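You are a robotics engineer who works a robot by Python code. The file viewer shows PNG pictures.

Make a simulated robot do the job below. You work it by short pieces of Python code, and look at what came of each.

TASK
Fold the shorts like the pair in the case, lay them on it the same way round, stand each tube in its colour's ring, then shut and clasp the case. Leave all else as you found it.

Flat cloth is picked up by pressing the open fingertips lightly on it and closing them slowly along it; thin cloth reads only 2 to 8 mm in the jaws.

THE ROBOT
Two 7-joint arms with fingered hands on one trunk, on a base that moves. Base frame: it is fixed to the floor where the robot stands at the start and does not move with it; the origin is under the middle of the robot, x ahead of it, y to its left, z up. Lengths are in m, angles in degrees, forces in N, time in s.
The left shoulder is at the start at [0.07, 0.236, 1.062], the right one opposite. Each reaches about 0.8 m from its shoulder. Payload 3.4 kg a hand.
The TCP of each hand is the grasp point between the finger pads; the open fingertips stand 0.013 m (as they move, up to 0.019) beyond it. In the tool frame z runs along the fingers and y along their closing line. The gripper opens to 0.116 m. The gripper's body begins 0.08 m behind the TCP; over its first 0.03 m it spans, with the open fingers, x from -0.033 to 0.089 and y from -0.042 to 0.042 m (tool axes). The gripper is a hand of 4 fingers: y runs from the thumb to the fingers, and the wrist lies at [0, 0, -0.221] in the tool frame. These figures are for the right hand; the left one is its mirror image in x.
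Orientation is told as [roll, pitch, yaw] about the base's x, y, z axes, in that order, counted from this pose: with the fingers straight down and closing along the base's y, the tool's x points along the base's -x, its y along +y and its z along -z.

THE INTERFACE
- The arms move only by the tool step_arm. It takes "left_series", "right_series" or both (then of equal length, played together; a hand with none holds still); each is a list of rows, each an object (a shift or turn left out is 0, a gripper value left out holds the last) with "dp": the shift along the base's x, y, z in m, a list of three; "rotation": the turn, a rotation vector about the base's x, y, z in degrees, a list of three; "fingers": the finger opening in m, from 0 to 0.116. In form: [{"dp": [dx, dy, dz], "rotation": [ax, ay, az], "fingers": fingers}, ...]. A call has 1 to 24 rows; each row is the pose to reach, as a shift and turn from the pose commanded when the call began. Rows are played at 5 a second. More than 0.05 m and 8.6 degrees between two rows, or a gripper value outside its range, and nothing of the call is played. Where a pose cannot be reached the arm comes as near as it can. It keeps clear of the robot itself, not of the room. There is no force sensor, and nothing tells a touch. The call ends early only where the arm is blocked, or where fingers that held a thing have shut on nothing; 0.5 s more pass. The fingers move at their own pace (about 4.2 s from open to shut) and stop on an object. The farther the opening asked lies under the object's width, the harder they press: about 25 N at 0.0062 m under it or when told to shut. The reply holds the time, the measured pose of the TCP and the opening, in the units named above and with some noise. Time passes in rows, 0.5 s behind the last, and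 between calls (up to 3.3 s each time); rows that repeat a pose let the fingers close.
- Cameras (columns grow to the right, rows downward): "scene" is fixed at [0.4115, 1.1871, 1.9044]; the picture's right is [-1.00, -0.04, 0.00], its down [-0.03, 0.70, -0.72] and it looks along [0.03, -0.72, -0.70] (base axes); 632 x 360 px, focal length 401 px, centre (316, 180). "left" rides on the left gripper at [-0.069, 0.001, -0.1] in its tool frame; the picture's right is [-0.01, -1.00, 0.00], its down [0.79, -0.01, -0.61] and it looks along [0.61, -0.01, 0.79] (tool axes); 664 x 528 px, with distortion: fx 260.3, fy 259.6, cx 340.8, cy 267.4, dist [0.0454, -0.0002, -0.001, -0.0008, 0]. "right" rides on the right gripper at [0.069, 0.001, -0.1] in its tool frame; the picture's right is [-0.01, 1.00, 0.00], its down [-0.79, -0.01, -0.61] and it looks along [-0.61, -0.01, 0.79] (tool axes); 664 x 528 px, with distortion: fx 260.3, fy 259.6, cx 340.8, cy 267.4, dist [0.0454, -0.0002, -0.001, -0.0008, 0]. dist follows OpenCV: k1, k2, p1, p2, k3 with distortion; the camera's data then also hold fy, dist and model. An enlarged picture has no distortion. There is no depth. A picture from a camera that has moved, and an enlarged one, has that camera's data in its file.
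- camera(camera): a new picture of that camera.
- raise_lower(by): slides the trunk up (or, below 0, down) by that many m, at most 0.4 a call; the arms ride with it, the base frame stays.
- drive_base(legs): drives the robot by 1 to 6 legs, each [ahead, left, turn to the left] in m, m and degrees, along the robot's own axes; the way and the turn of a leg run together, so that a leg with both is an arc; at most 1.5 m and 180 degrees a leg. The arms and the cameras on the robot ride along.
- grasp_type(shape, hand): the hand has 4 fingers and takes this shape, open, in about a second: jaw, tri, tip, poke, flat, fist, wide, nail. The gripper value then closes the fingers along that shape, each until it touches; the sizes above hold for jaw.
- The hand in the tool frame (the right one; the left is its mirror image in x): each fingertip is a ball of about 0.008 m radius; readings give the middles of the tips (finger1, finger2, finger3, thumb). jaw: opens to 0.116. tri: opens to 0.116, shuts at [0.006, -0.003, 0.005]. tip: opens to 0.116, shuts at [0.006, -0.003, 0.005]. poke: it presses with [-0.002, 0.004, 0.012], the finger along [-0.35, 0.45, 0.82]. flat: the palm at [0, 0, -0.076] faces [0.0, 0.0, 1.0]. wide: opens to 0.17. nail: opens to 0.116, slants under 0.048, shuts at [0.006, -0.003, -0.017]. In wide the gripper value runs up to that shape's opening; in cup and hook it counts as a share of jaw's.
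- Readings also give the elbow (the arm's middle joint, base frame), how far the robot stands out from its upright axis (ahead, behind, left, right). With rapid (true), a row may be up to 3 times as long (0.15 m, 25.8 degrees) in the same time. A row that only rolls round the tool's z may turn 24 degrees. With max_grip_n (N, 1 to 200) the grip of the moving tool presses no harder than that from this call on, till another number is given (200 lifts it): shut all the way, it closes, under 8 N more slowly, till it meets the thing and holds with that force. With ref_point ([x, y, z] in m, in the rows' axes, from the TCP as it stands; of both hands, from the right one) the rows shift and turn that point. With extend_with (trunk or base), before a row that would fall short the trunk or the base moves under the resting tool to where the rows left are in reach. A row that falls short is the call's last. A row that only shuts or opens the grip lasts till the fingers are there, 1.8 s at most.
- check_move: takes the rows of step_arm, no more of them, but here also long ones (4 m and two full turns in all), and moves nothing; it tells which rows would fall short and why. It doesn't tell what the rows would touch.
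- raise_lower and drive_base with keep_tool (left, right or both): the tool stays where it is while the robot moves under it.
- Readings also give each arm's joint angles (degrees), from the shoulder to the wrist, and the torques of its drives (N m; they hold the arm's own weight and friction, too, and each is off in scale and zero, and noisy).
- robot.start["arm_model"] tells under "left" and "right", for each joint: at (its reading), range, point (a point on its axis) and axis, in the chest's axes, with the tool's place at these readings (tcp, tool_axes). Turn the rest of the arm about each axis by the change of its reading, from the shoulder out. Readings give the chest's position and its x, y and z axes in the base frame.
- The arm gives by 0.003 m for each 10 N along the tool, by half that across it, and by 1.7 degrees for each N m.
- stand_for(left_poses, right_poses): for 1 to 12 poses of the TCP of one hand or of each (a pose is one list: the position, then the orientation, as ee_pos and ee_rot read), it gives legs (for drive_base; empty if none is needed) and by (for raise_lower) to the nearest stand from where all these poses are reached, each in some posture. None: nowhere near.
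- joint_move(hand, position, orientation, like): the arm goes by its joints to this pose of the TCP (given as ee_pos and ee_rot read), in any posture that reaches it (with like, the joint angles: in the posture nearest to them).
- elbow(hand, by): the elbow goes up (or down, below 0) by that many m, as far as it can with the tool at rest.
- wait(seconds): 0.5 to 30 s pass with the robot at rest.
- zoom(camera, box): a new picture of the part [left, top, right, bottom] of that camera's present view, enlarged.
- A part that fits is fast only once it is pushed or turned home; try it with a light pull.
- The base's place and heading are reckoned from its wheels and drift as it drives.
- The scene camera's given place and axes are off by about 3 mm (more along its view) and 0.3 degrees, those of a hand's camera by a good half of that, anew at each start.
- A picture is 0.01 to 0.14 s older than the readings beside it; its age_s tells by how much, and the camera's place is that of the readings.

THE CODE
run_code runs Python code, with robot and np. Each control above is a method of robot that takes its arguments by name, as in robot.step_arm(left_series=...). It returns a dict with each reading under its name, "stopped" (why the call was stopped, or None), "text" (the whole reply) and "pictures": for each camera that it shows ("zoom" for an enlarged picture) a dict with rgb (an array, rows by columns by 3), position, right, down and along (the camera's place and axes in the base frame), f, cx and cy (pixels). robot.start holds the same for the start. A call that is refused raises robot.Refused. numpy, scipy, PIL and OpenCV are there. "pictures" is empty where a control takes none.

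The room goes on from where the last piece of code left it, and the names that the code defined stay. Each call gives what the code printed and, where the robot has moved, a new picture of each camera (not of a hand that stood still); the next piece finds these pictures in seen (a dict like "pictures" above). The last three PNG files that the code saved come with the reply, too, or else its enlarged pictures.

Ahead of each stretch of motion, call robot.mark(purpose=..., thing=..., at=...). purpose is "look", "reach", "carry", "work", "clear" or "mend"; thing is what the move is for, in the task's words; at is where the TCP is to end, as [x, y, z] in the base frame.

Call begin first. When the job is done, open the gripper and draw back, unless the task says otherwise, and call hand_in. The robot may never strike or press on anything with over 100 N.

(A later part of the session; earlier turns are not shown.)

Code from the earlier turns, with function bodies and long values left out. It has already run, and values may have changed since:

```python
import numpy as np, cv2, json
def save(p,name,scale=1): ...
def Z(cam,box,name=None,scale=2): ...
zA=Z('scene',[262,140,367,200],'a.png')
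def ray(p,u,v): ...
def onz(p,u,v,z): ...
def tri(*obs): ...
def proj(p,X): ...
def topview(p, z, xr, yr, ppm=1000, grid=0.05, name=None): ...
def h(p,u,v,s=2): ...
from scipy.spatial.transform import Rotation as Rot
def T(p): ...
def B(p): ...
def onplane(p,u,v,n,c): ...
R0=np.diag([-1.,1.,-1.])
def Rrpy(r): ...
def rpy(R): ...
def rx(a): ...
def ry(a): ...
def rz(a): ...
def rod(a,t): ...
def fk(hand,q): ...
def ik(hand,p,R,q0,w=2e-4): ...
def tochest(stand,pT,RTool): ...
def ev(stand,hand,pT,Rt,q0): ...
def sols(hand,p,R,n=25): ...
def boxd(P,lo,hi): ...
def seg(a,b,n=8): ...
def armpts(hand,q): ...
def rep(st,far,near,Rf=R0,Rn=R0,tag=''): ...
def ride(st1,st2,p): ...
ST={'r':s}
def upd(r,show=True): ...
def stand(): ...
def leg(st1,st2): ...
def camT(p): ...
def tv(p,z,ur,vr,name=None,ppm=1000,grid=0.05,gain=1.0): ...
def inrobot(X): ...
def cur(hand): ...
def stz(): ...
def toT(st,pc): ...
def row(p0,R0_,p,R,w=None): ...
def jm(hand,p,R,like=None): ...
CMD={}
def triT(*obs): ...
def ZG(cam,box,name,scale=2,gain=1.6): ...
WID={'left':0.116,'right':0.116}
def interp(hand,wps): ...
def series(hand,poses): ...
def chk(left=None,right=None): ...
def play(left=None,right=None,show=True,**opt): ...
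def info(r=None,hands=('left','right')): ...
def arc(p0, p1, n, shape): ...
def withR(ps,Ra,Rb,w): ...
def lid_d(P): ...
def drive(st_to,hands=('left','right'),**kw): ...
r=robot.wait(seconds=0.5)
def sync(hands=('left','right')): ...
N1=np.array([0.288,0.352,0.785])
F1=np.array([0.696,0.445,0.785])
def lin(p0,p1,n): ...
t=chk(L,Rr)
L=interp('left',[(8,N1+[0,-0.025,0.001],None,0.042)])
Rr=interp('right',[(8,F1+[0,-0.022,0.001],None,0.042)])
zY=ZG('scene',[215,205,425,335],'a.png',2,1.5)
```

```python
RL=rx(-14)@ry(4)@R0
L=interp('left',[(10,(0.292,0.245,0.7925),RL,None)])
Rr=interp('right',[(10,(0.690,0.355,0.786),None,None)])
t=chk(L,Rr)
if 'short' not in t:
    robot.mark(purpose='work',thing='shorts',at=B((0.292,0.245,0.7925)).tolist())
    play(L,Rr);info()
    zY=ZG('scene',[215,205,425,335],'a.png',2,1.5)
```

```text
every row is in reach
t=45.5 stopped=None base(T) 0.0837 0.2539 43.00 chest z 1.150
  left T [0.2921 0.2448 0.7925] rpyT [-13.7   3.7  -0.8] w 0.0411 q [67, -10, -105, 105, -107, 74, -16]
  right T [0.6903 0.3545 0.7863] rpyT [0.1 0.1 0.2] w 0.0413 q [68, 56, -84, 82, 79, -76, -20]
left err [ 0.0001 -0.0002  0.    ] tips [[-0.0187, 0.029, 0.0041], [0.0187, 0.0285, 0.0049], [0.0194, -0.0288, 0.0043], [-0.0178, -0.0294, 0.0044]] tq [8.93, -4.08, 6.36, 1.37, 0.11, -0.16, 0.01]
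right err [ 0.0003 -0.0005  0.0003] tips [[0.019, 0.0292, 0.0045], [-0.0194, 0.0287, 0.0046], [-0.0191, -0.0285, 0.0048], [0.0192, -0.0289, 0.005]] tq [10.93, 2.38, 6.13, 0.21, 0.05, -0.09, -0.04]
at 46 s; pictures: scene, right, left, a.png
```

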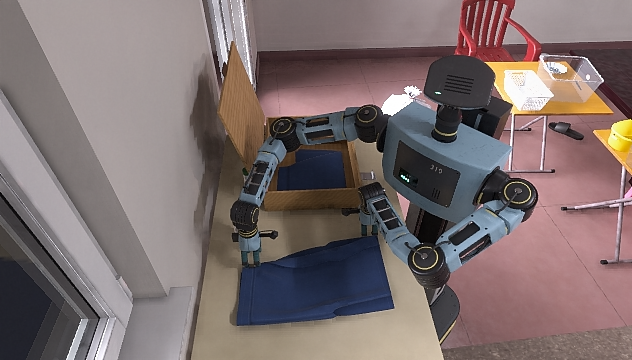

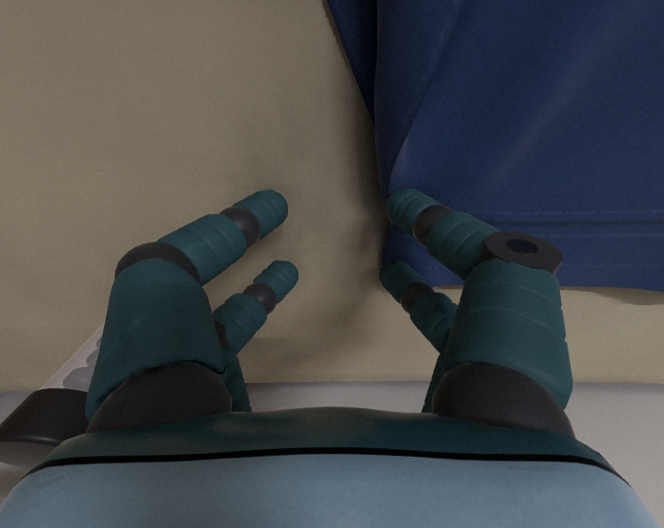

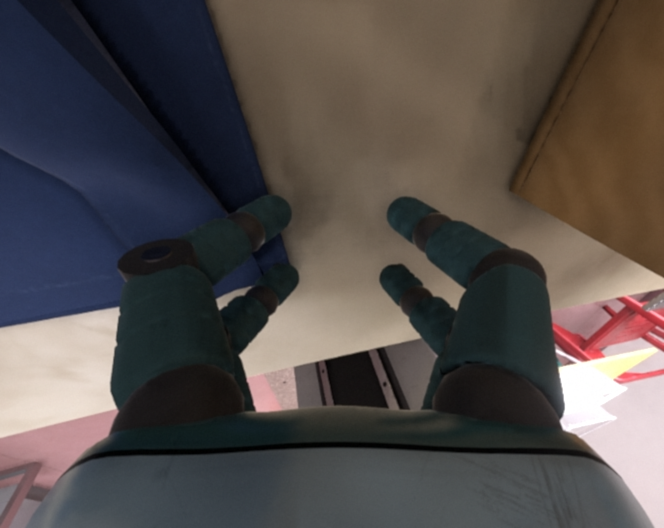

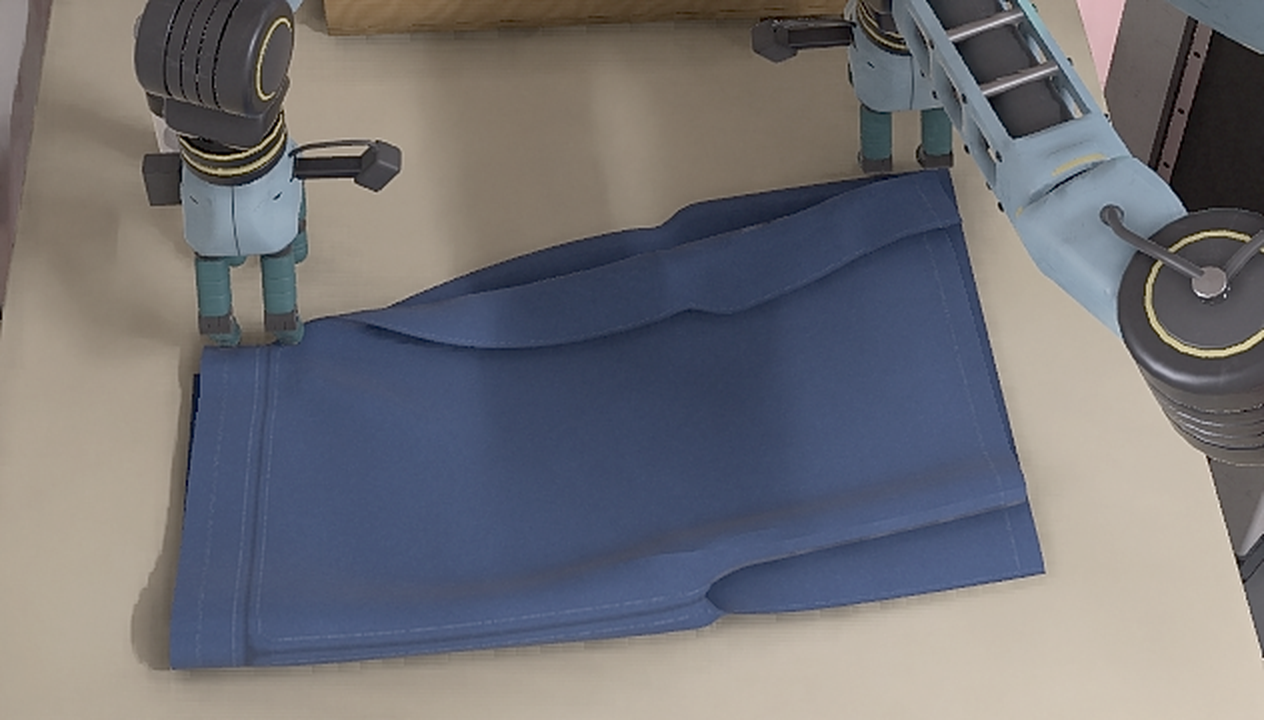

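```python
S4=dict(seen)
za=ZG('scene',[290,228,395,288],'a.png',2,1.6)
zb=ZG('left',[0,0,330,340],'b.png',1.6,1.8)
tv(zY,0.768,(0.2,0.8),(0.15,0.65),'c.png',1700,gain=1.2);
```

```text
at 46 s; pictures: a.png, b.png, c.png
```

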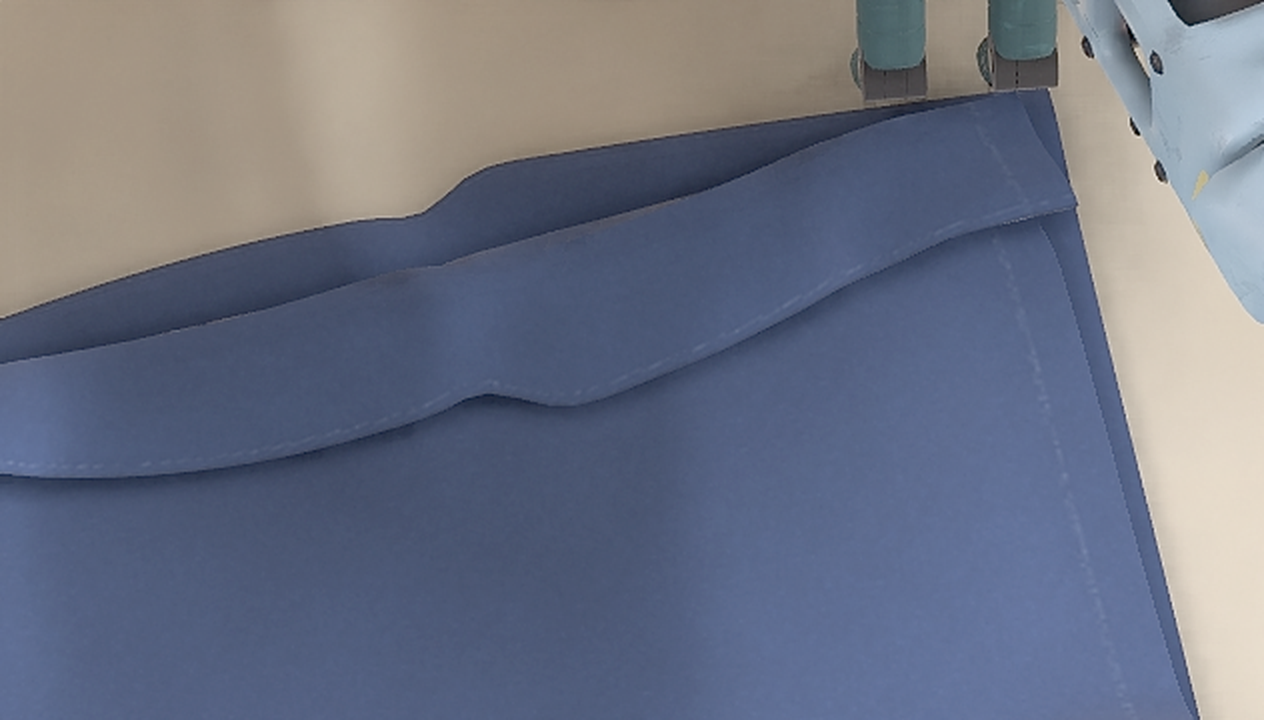

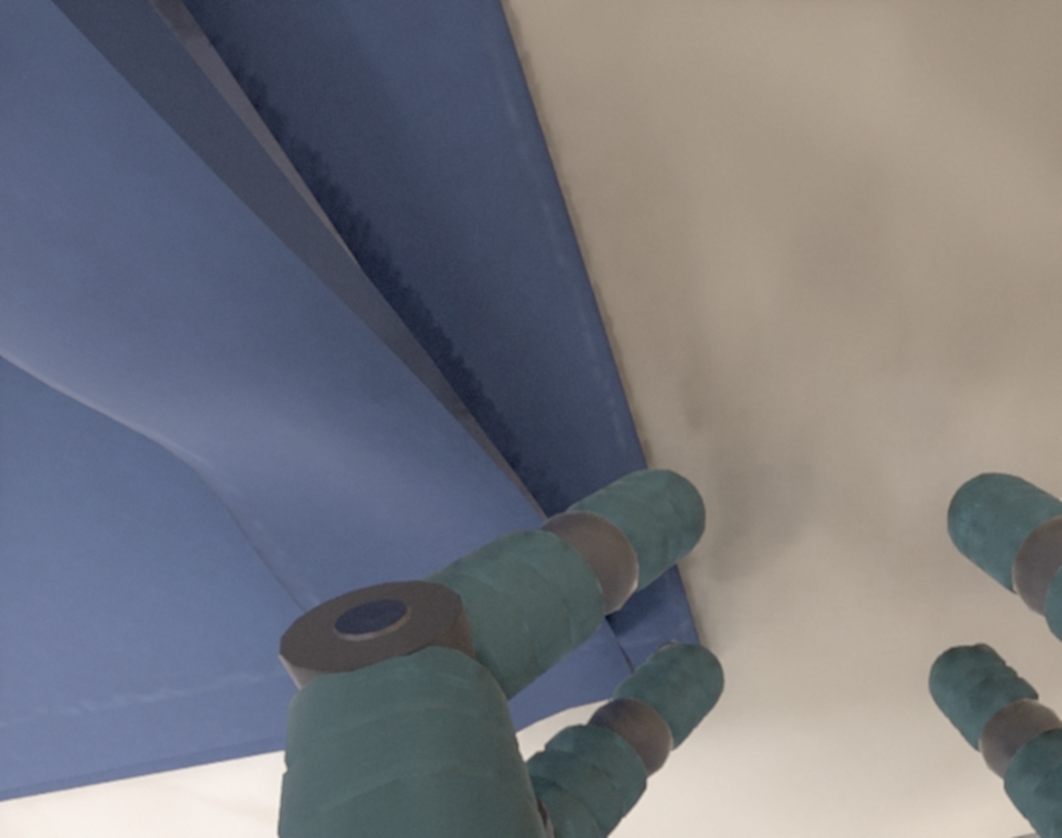

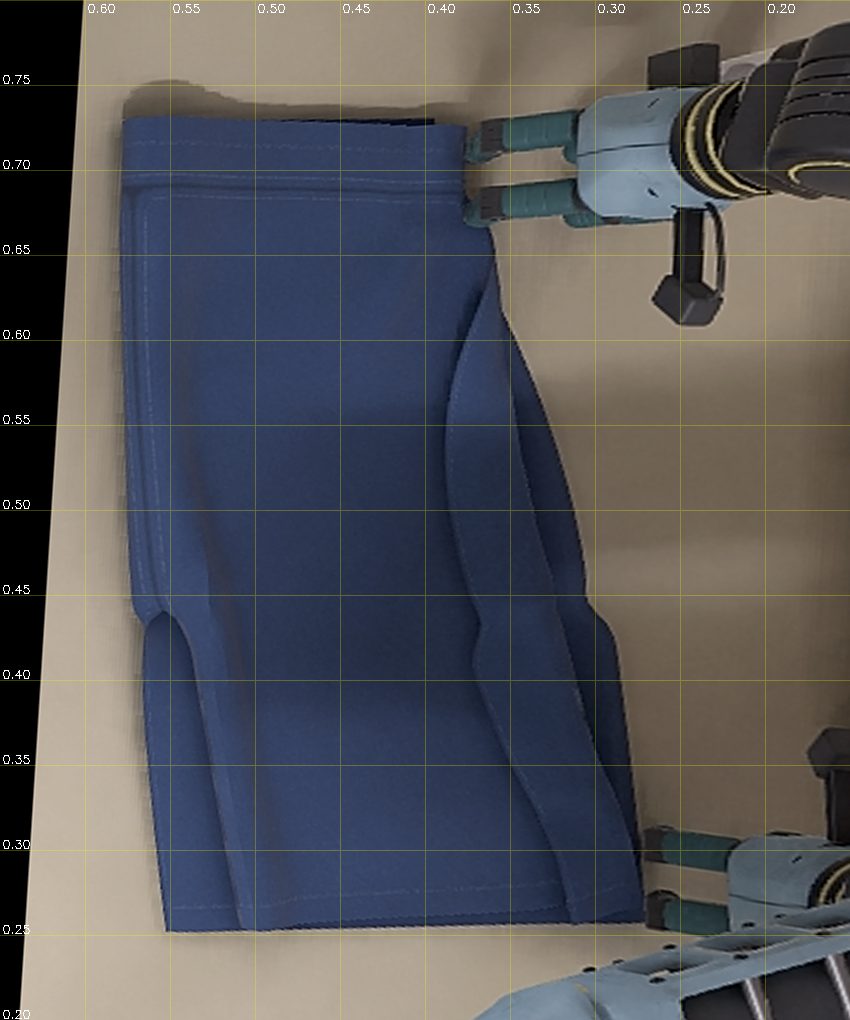

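```python
def tcpA(u,v,ztip,roll,w,side=1):
    R=rx(roll)@R0;return np.array([u,v,ztip+0.008])-R@np.array([0,side*(w/2+0.008),0.0048]),R
w=0.055
def wp(n,u,v,zt,roll): 
    p,R=tcpA(u,v,zt,roll,w);return (n,p,R,w)
L=interp('left',[(2,CMD['left'][0]+[0,0.005,0.02],None,0.048),wp(5,0.305,0.355,0.795,-14),wp(3,0.305,0.360,0.7665,-14),wp(12,0.305,0.258,0.7665,-20)])
Rr=interp('right',[(2,CMD['right'][0]+[-0.01,0,0.025],None,0.048),wp(5,0.525,0.410,0.797,-14),wp(3,0.520,0.415,0.7665,-14),wp(12,0.520,0.305,0.7665,-20)])
print(L[-1][0],Rr[-1][0])
t=chk(L,Rr)
if 'short' not in t:
    robot.mark(purpose='mend',thing='shorts',at=B(L[-1][0]).tolist())
    play(L[:16],Rr[:16]);info()
    zY=ZG('scene',[215,205,425,335],'a.png',2,1.5)
```

```text
[0.305  0.2263 0.7912] [0.52   0.2733 0.7912]
every row is in reach
t=49.3 stopped=None base(T) 0.0837 0.2539 43.00 chest z 1.151
  left T [0.3049 0.2765 0.7899] rpyT [-16.9  -0.1  -0.1] w 0.0548 q [68, -1, -104, 109, -110, 69, -20]
  right T [0.5193 0.3273 0.7902] rpyT [-16.9  -0.1   0.2] w 0.0548 q [67, 53, -90, 111, 74, -94, 13]
left err [-0.0001  0.      0.0005] tips [[-0.0192, 0.037, 0.0041], [0.0197, 0.0343, 0.0039], [0.0192, -0.0349, 0.0051], [-0.0182, -0.0349, 0.0055]] tq [9.06, -2.42, 5.92, 1.77, 0.04, -0.4, 0.09]
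right err [-0.0007 -0.0002  0.0008] tips [[0.0188, 0.0349, 0.0053], [-0.0186, 0.0349, 0.0036], [-0.0181, -0.0351, 0.0059], [0.0191, -0.0351, 0.0051]] tq [9.25, 1.3, 5.64, 0.96, 0.17, -0.38, -0.05]
at 49 s; pictures: scene, right, left, a.png
```

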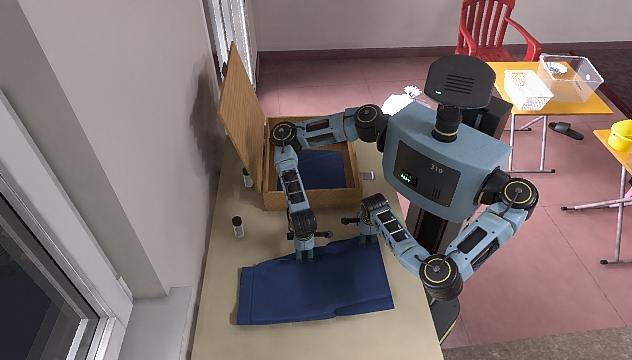

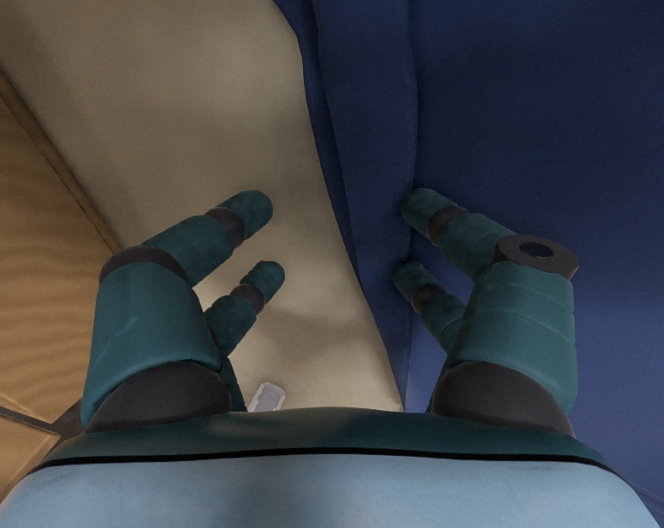

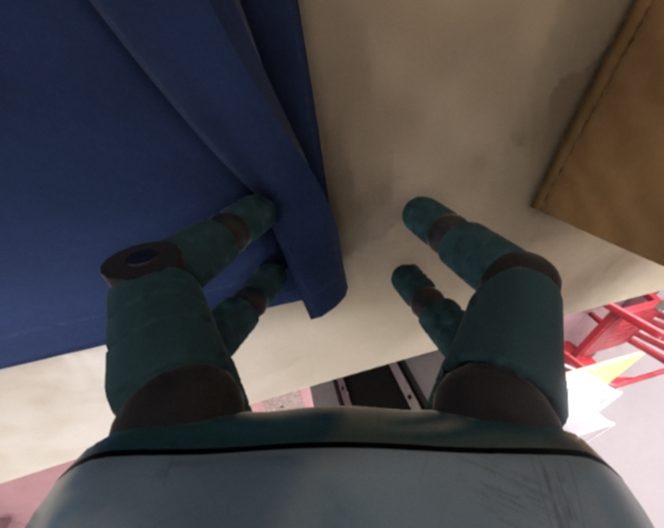

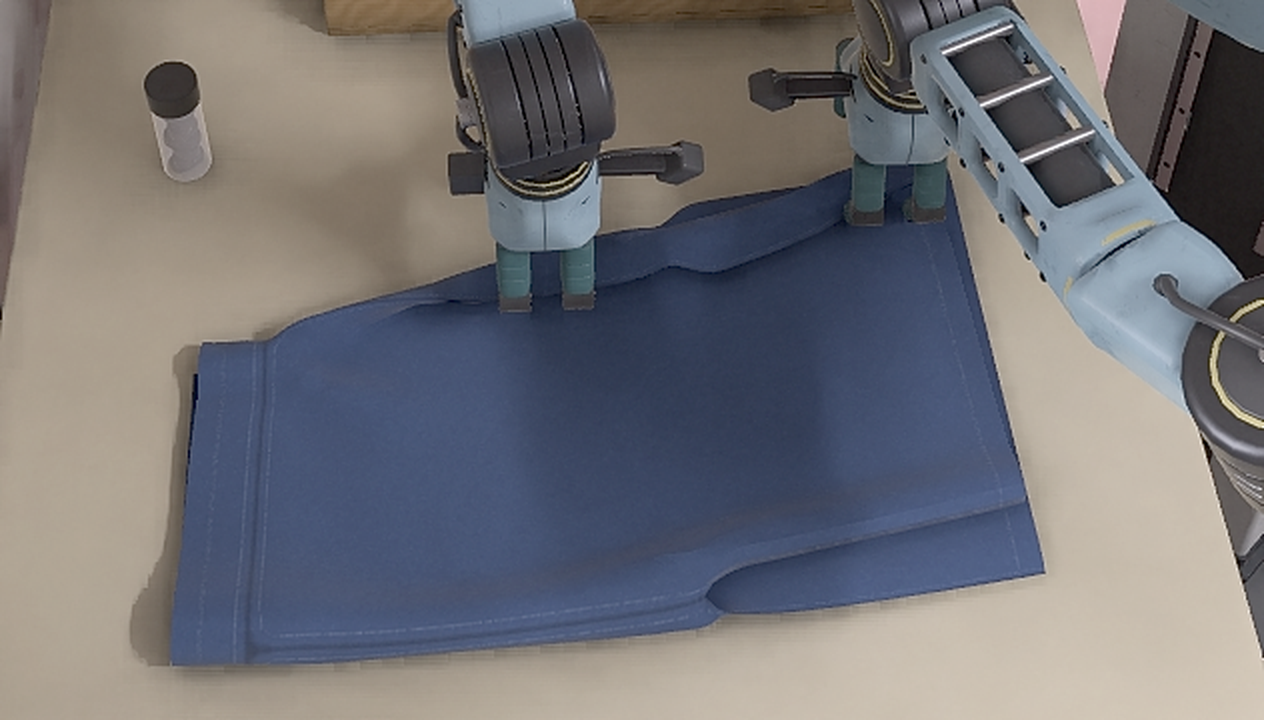

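```python
up=np.array([0,0,0.0005])
play([(p+up,R,w_) for p,R,w_ in L[16:]],[(p+up,R,w_) for p,R,w_ in Rr[16:]]);info()
zY=ZG('scene',[215,205,425,335],'a.png',2,1.5)
```

```text
t=51.1 stopped=None base(T) 0.0837 0.2539 43.00 chest z 1.150
  left T [0.3049 0.2259 0.7915] rpyT [-19.7   0.   -0.1] w 0.0544 q [65, -8, -104, 105, -111, 68, -17]
  right T [0.5195 0.2728 0.7922] rpyT [-19.9  -0.3   0.1] w 0.0548 q [68, 62, -94, 119, 73, -95, 13]
left err [-0.0001 -0.0003 -0.0002] tips [[-0.0191, 0.0345, 0.0051], [0.0197, 0.0343, 0.0039], [0.0192, -0.0349, 0.0051], [-0.0182, -0.0349, 0.0055]] tq [8.25, -4.33, 5.81, 1.71, 0.08, -0.37, 0.09]
right err [-0.0005 -0.0005  0.0005] tips [[0.0188, 0.0349, 0.0053], [-0.0184, 0.0358, 0.0032], [-0.0181, -0.0351, 0.0059], [0.0191, -0.0351, 0.0051]] tq [8.07, 1.57, 5.39, 1.17, 0.11, -0.35, 0.01]
at 51 s; pictures: scene, right, left, a.png
```

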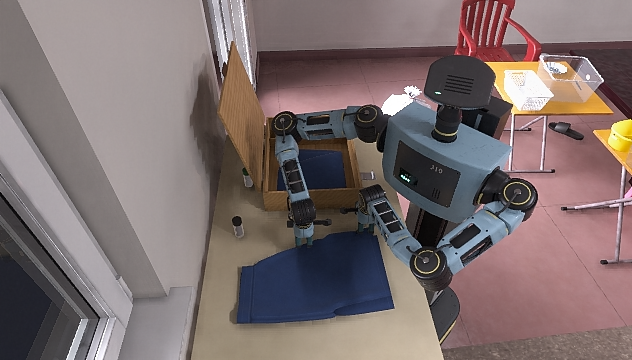

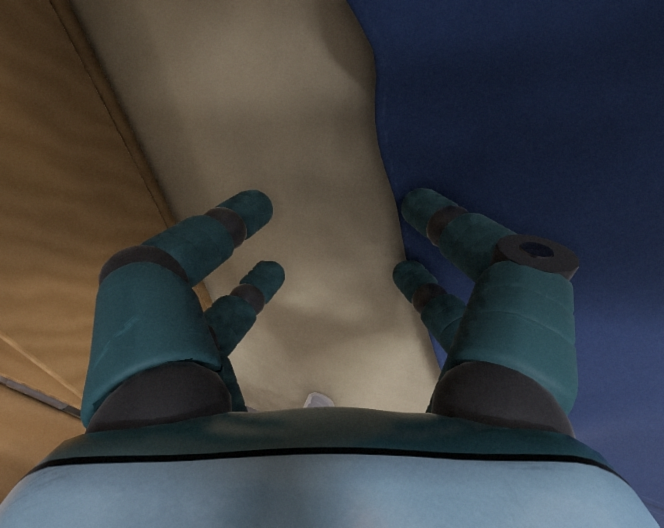

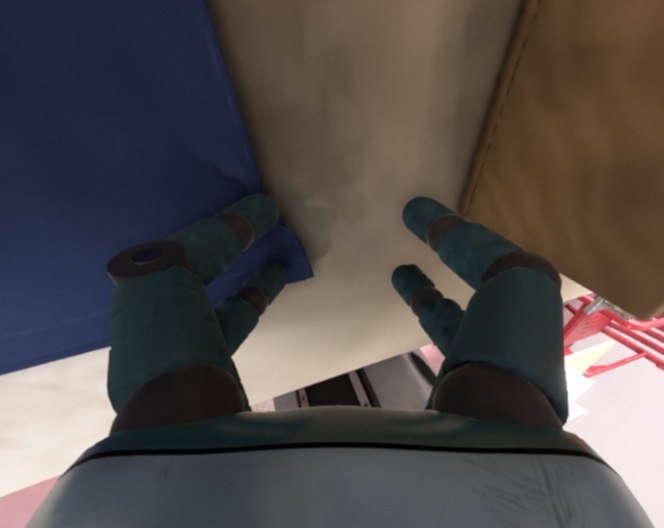

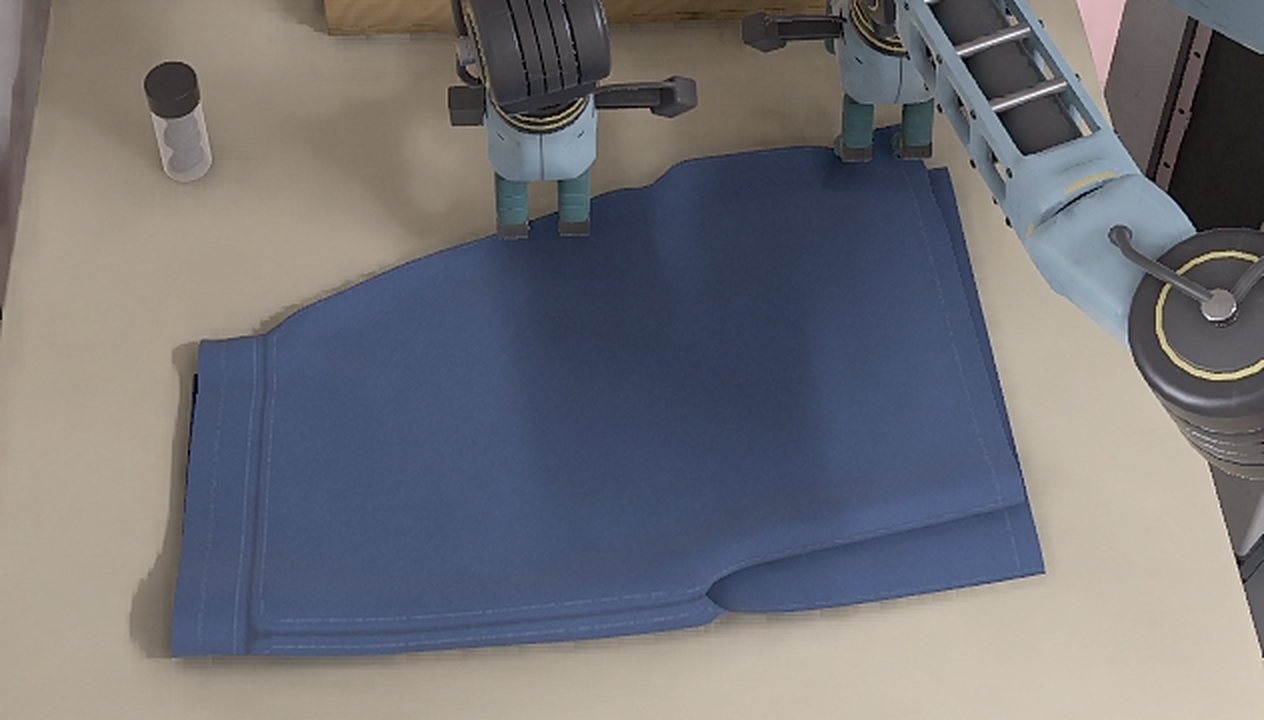

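```python
def smooth_path(p0,vias,n):
    from scipy.interpolate import CubicSpline
    P=np.array([p0]+list(vias),float);d=np.r_[0,np.cumsum(np.linalg.norm(np.diff(P,axis=0),axis=1)**0.75)];d/=d[-1]
    from scipy.interpolate import PchipInterpolator
    cs=PchipInterpolator(d,P,axis=0)
    return [cs((lambda t:t*t*(3-2*t)*0.5+0.5*t)(i/n)) for i in range(1,n+1)]
def flow(hand,vias,R1,w1,n,r0=0.0,r1=1.0,start=None):
    p0,Ra=CMD[hand] if start is None else start[:2];w0=WID[hand] if start is None else start[2]
    R1=Ra if R1 is None else R1;w1=w0 if w1 is None else w1
    ps=smooth_path(p0,vias,n);rv=Rot.from_matrix(R1@Ra.T).as_rotvec();out=[]
    for i,p in enumerate(ps):
        t=np.clip(((i+1)/n-r0)/(r1-r0),0,1);out.append((p,Rot.from_rotvec(rv*t).as_matrix()@Ra,w0+t*(w1-w0)))
    return out
st3=(0.03,0.42,0.0,1.15);stn=stz()
HL=np.array([0.465,0.535,0.89]);HR=np.array([0.465,0.335,0.89]);R90=rz(90)@R0
L=flow('left',[CMD['left'][0]+[0.003,0.005,0.04],(0.32,0.40,0.88),ride(st3,stn,HL)],rz(stn[2])@R90,0.055,20,0.1)
Rr=flow('right',[CMD['right'][0]+[0.0,0.005,0.04],(0.51,0.35,0.875),ride(st3,stn,HR)],rz(stn[2])@R90,0.055,20,0.1)
t=chk(L,Rr)
if 'short' not in t:
    robot.mark(purpose='reach',thing='shorts',at=B(HL).tolist())
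    play(L,Rr)
    if not ST['r']['stopped']:
        drive(st3);sync()
        zY=ZG('scene',[215,205,425,335],'a.png',2,1.5)
```

```text
every row is in reach
t=56.4 stopped=None base(T) 0.0837 0.2539 43.00 chest z 1.150
  left T [0.3225 0.6354 0.8899] rpyT [  0.   -0.1 133.1] w 0.0548 q [73, 39, -77, 109, -102, 96, 68]
  right T [0.4595 0.4888 0.8901] rpyT [  0.    0.  132.9] w 0.0548 q [81, 33, -87, 106, 82, -90, -108]
t=58.9 stopped=None base(T) 0.0313 0.4199 -0.60 chest z 1.150
  left T [0.4674 0.5326 0.8899] rpyT [-0.  -0.1 89.5] w 0.0548 q [73, 39, -77, 109, -102, 96, 68]
  right T [0.4654 0.3312 0.89  ] rpyT [-0.  -0.1 89.3] w 0.0548 q [81, 33, -87, 106, 82, -90, -108]
at 59 s; pictures: scene, right, left, a.png
```

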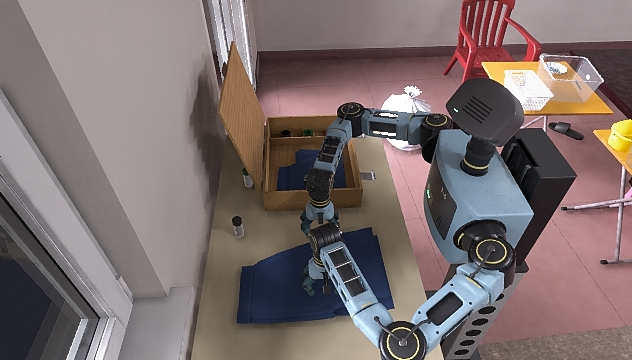

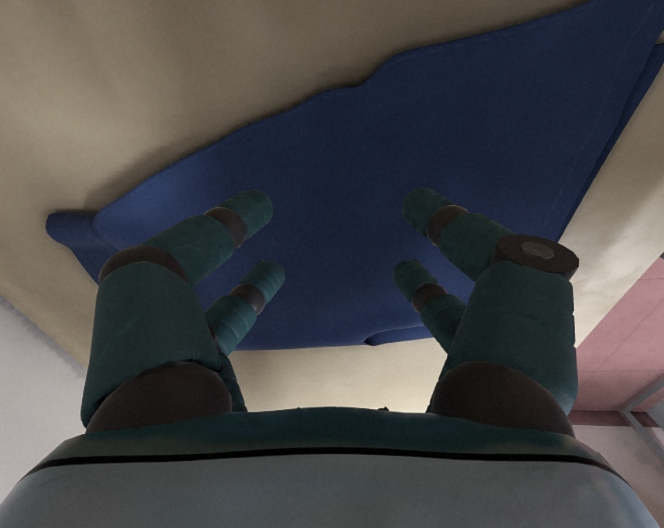

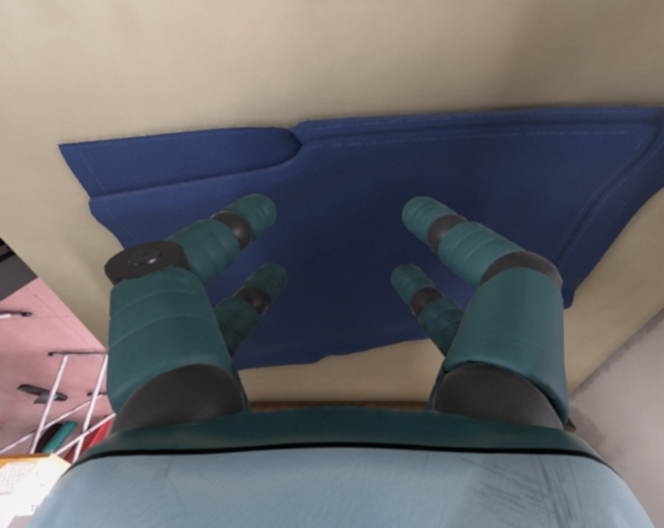

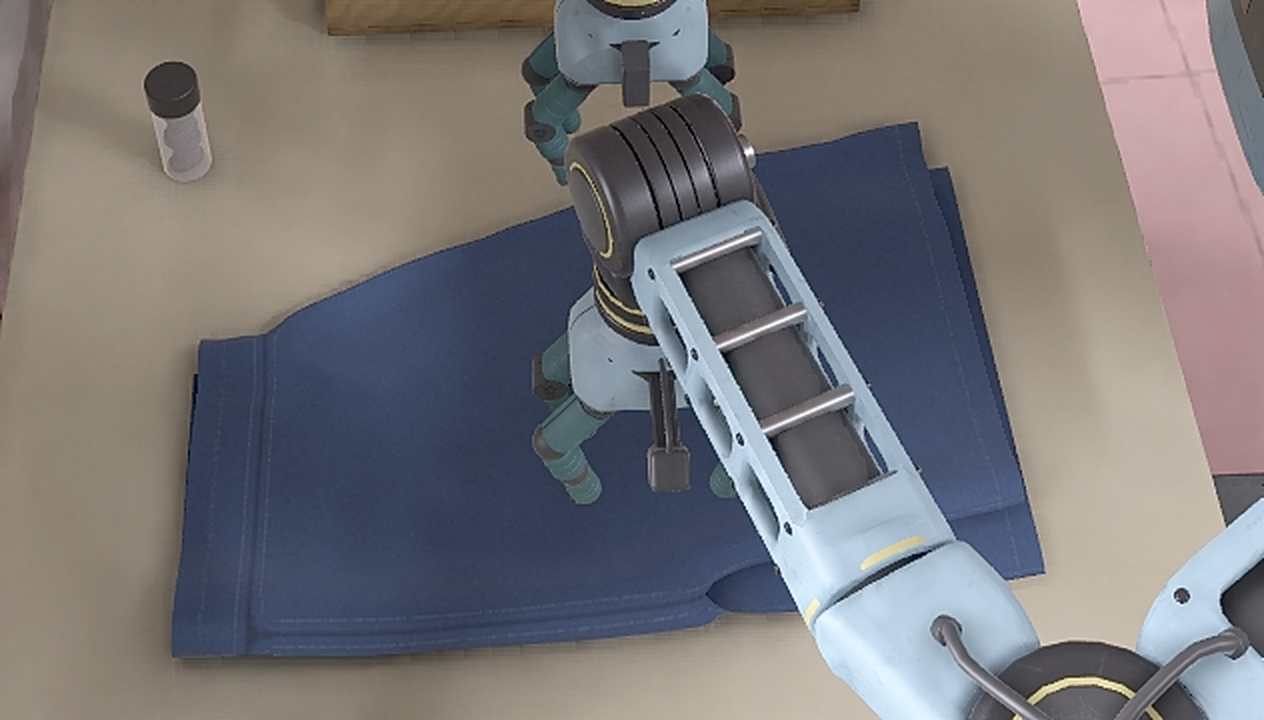

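```python
S5=dict(seen)
ims=[tv(p,0.766,(0.2,0.8),(0.18,0.64),None,1500,gain=g) for p,g in((S5['left'],1.3),(S5['right'],1.7),(zY,1.1))]
save(np.hstack(ims),'a.png')
zc_=ZG('right',[150,20,480,220],'b.png',1.8,1.9)
# model, from the first scene picture
tv(zA,0.783,(0.28,0.68),(-0.28,0.14),'c.png',2000,gain=1.3);
```

```text
at 59 s; pictures: b.png, c.png
```

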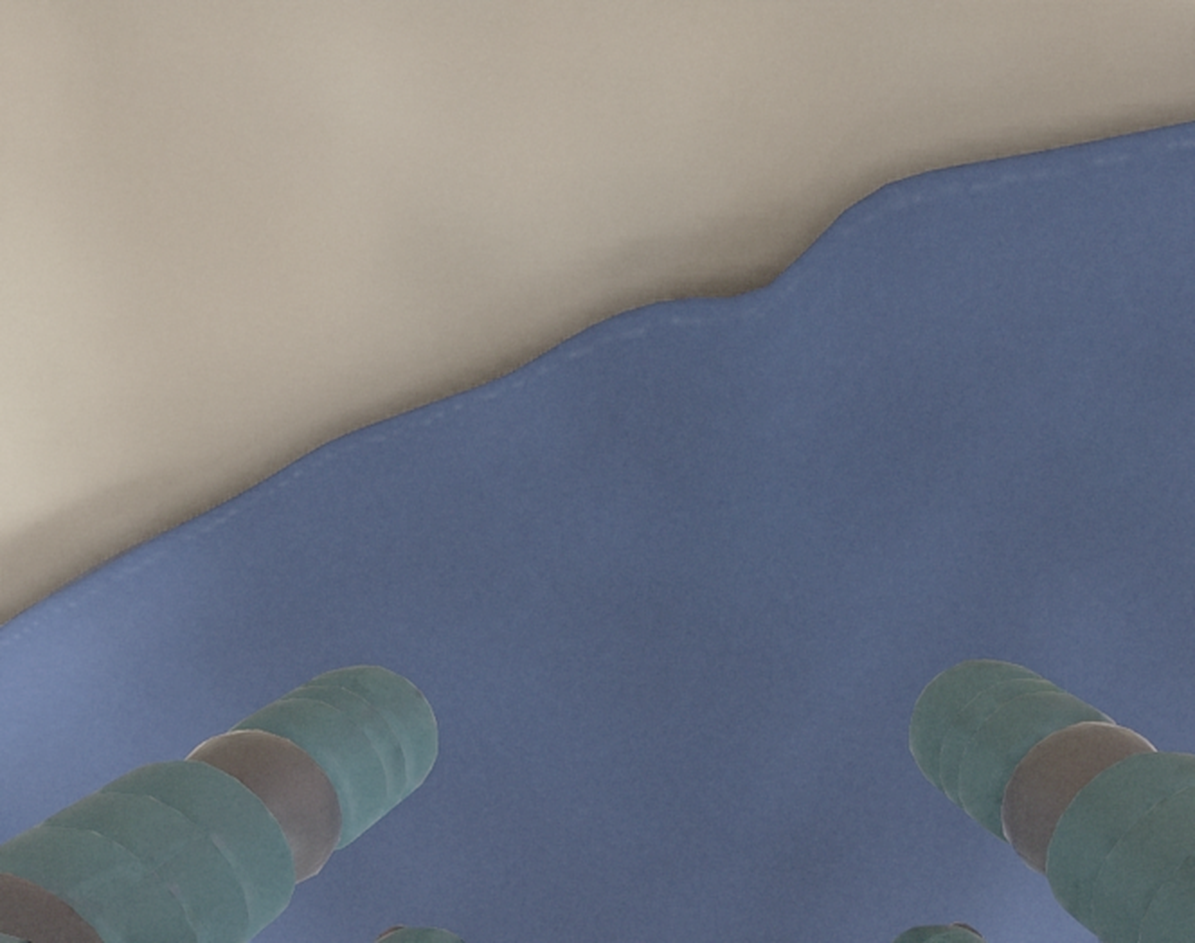

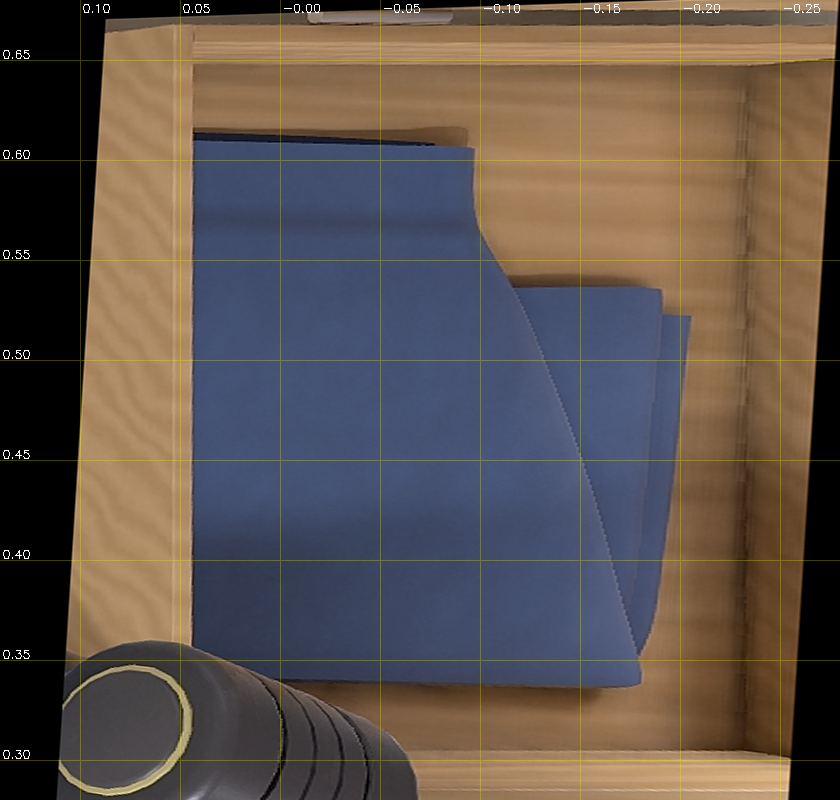

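```python
save(np.hstack(ims),'d.png')
```

```text
at 59 s; pictures: none, as the robot has not moved
```

View /workdir/runs/start0/d.png

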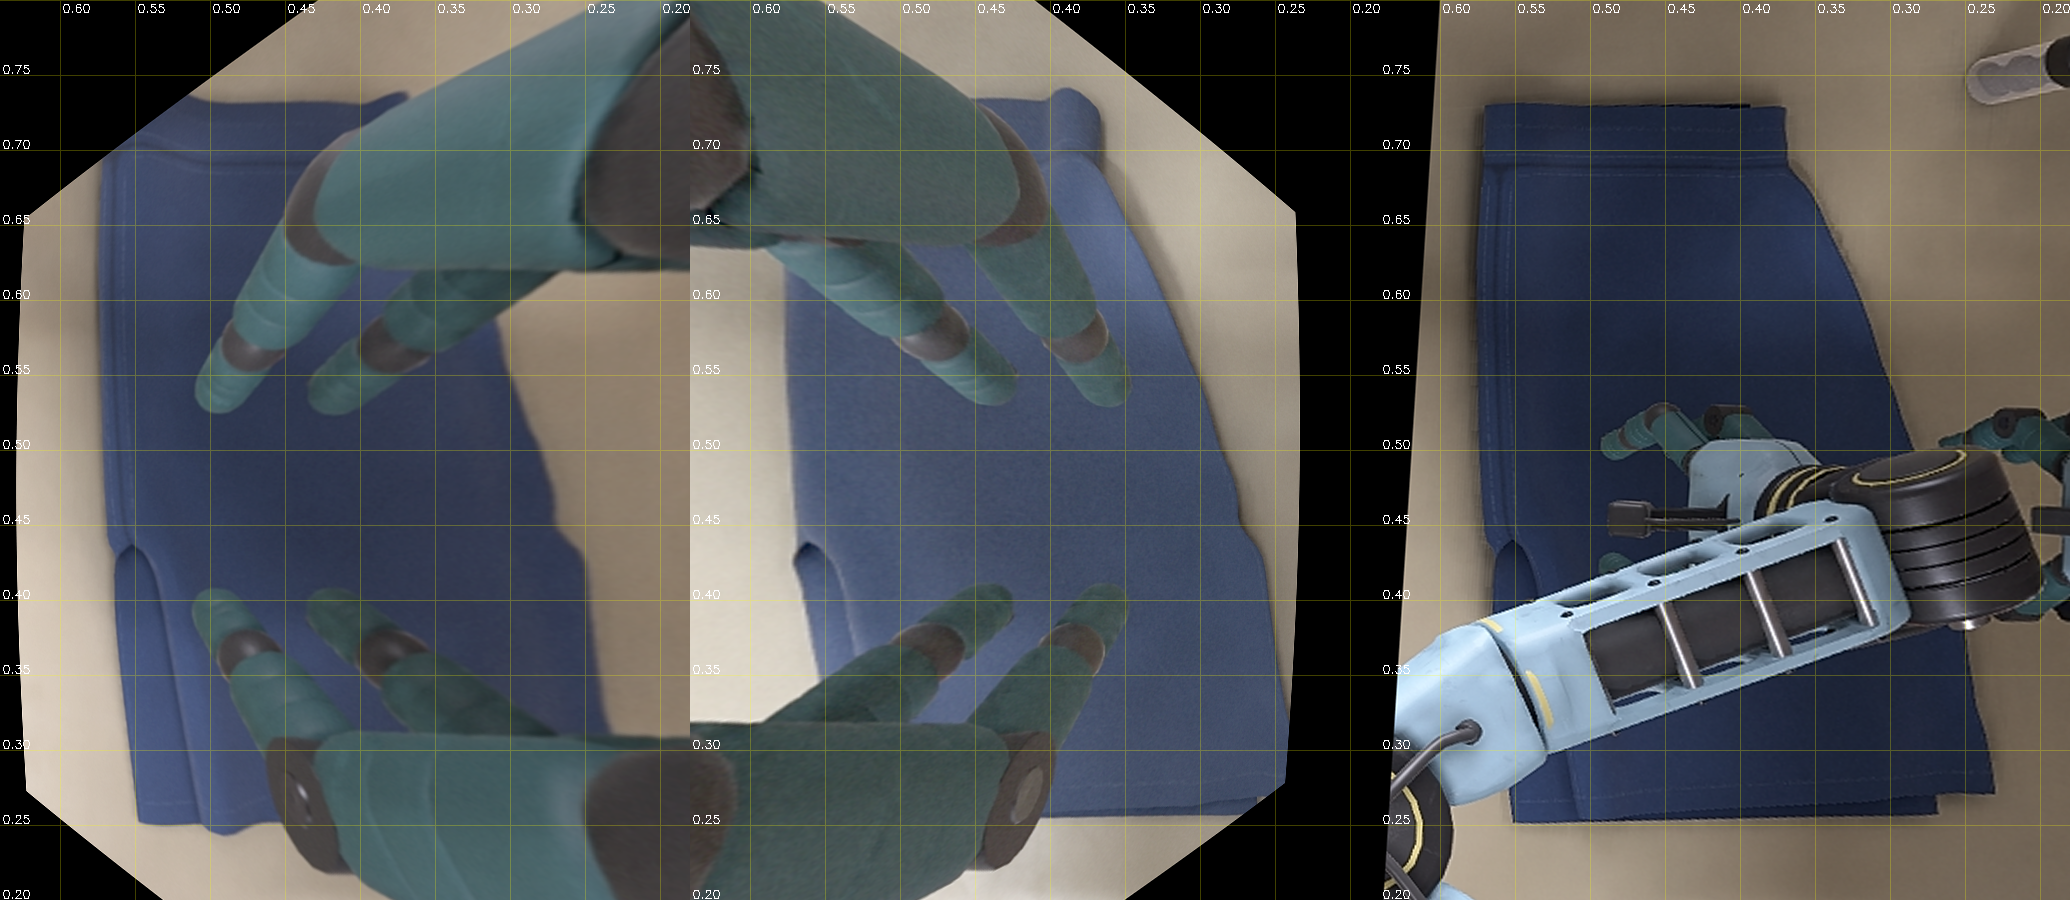

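```python
RG=rz(90+3)@R0
GL=np.array([0.458,0.517,0.773]);GR=np.array([0.467,0.347,0.773])
L=flow('left',[GL+[0,0,0.03],GL+[0,0,0.008]],RG,0.06,7)
Rr=flow('right',[GR+[0,0,0.03],GR+[0,0,0.008]],RG,0.06,7)
L+=[(GL+[0,0,0.003],RG,0.06),(GL,RG,0.06),(GL,RG,0.06)];Rr+=[(GR+[0,0,0.003],RG,0.06),(GR,RG,0.06),(GR,RG,0.06)]
ws=np.linspace(0.06,0.016,12)[1:]
L+=[(GL,RG,w_) for w_ in ws];Rr+=[(GR,RG,w_) for w_ in ws]
t=chk(L,Rr)
if 'short' not in t:
    robot.mark(purpose='reach',thing='shorts',at=B(GL).tolist())
    play(L,Rr);info()
    zY=ZG('scene',[215,205,425,335],'a.png',2,1.5)
    a=ZG('right',[240,20,440,320],'b.png',1.5,1.8);b=ZG('left',[240,20,440,320],'c.png',1.5,1.4)
```

```text
every row is in reach
t=66.8 stopped=None base(T) 0.0313 0.4199 -0.50 chest z 1.150
  left T [0.4576 0.5165 0.7762] rpyT [-0.1  0.2 93.1] w 0.0169 q [62, 35, -85, 102, -115, 84, 71]
  right T [0.4668 0.3478 0.7764] rpyT [-0.3 -0.2 92.9] w 0.0161 q [71, 28, -94, 96, 71, -79, -113]
left err [-0.0004 -0.0005  0.0032] tips [[-0.0187, 0.0092, 0.0008], [0.0194, 0.0114, 0.0031], [0.0198, -0.01, 0.0019], [-0.0192, -0.0124, 0.0025]] tq [9.98, 1.42, 2.83, 0.46, 0.09, 0.29, 0.05]
right err [-0.0002  0.0008  0.0034] tips [[0.0186, 0.0085, 0.0019], [-0.0184, 0.0107, 0.0037], [-0.0189, -0.0109, 0.0012], [0.0177, -0.0128, 0.0033]] tq [8.42, 0.92, 3.29, 0.26, -0.07, -0.28, -0.02]
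at 67 s; pictures: scene, right, left, a.png, b.png, c.png
```

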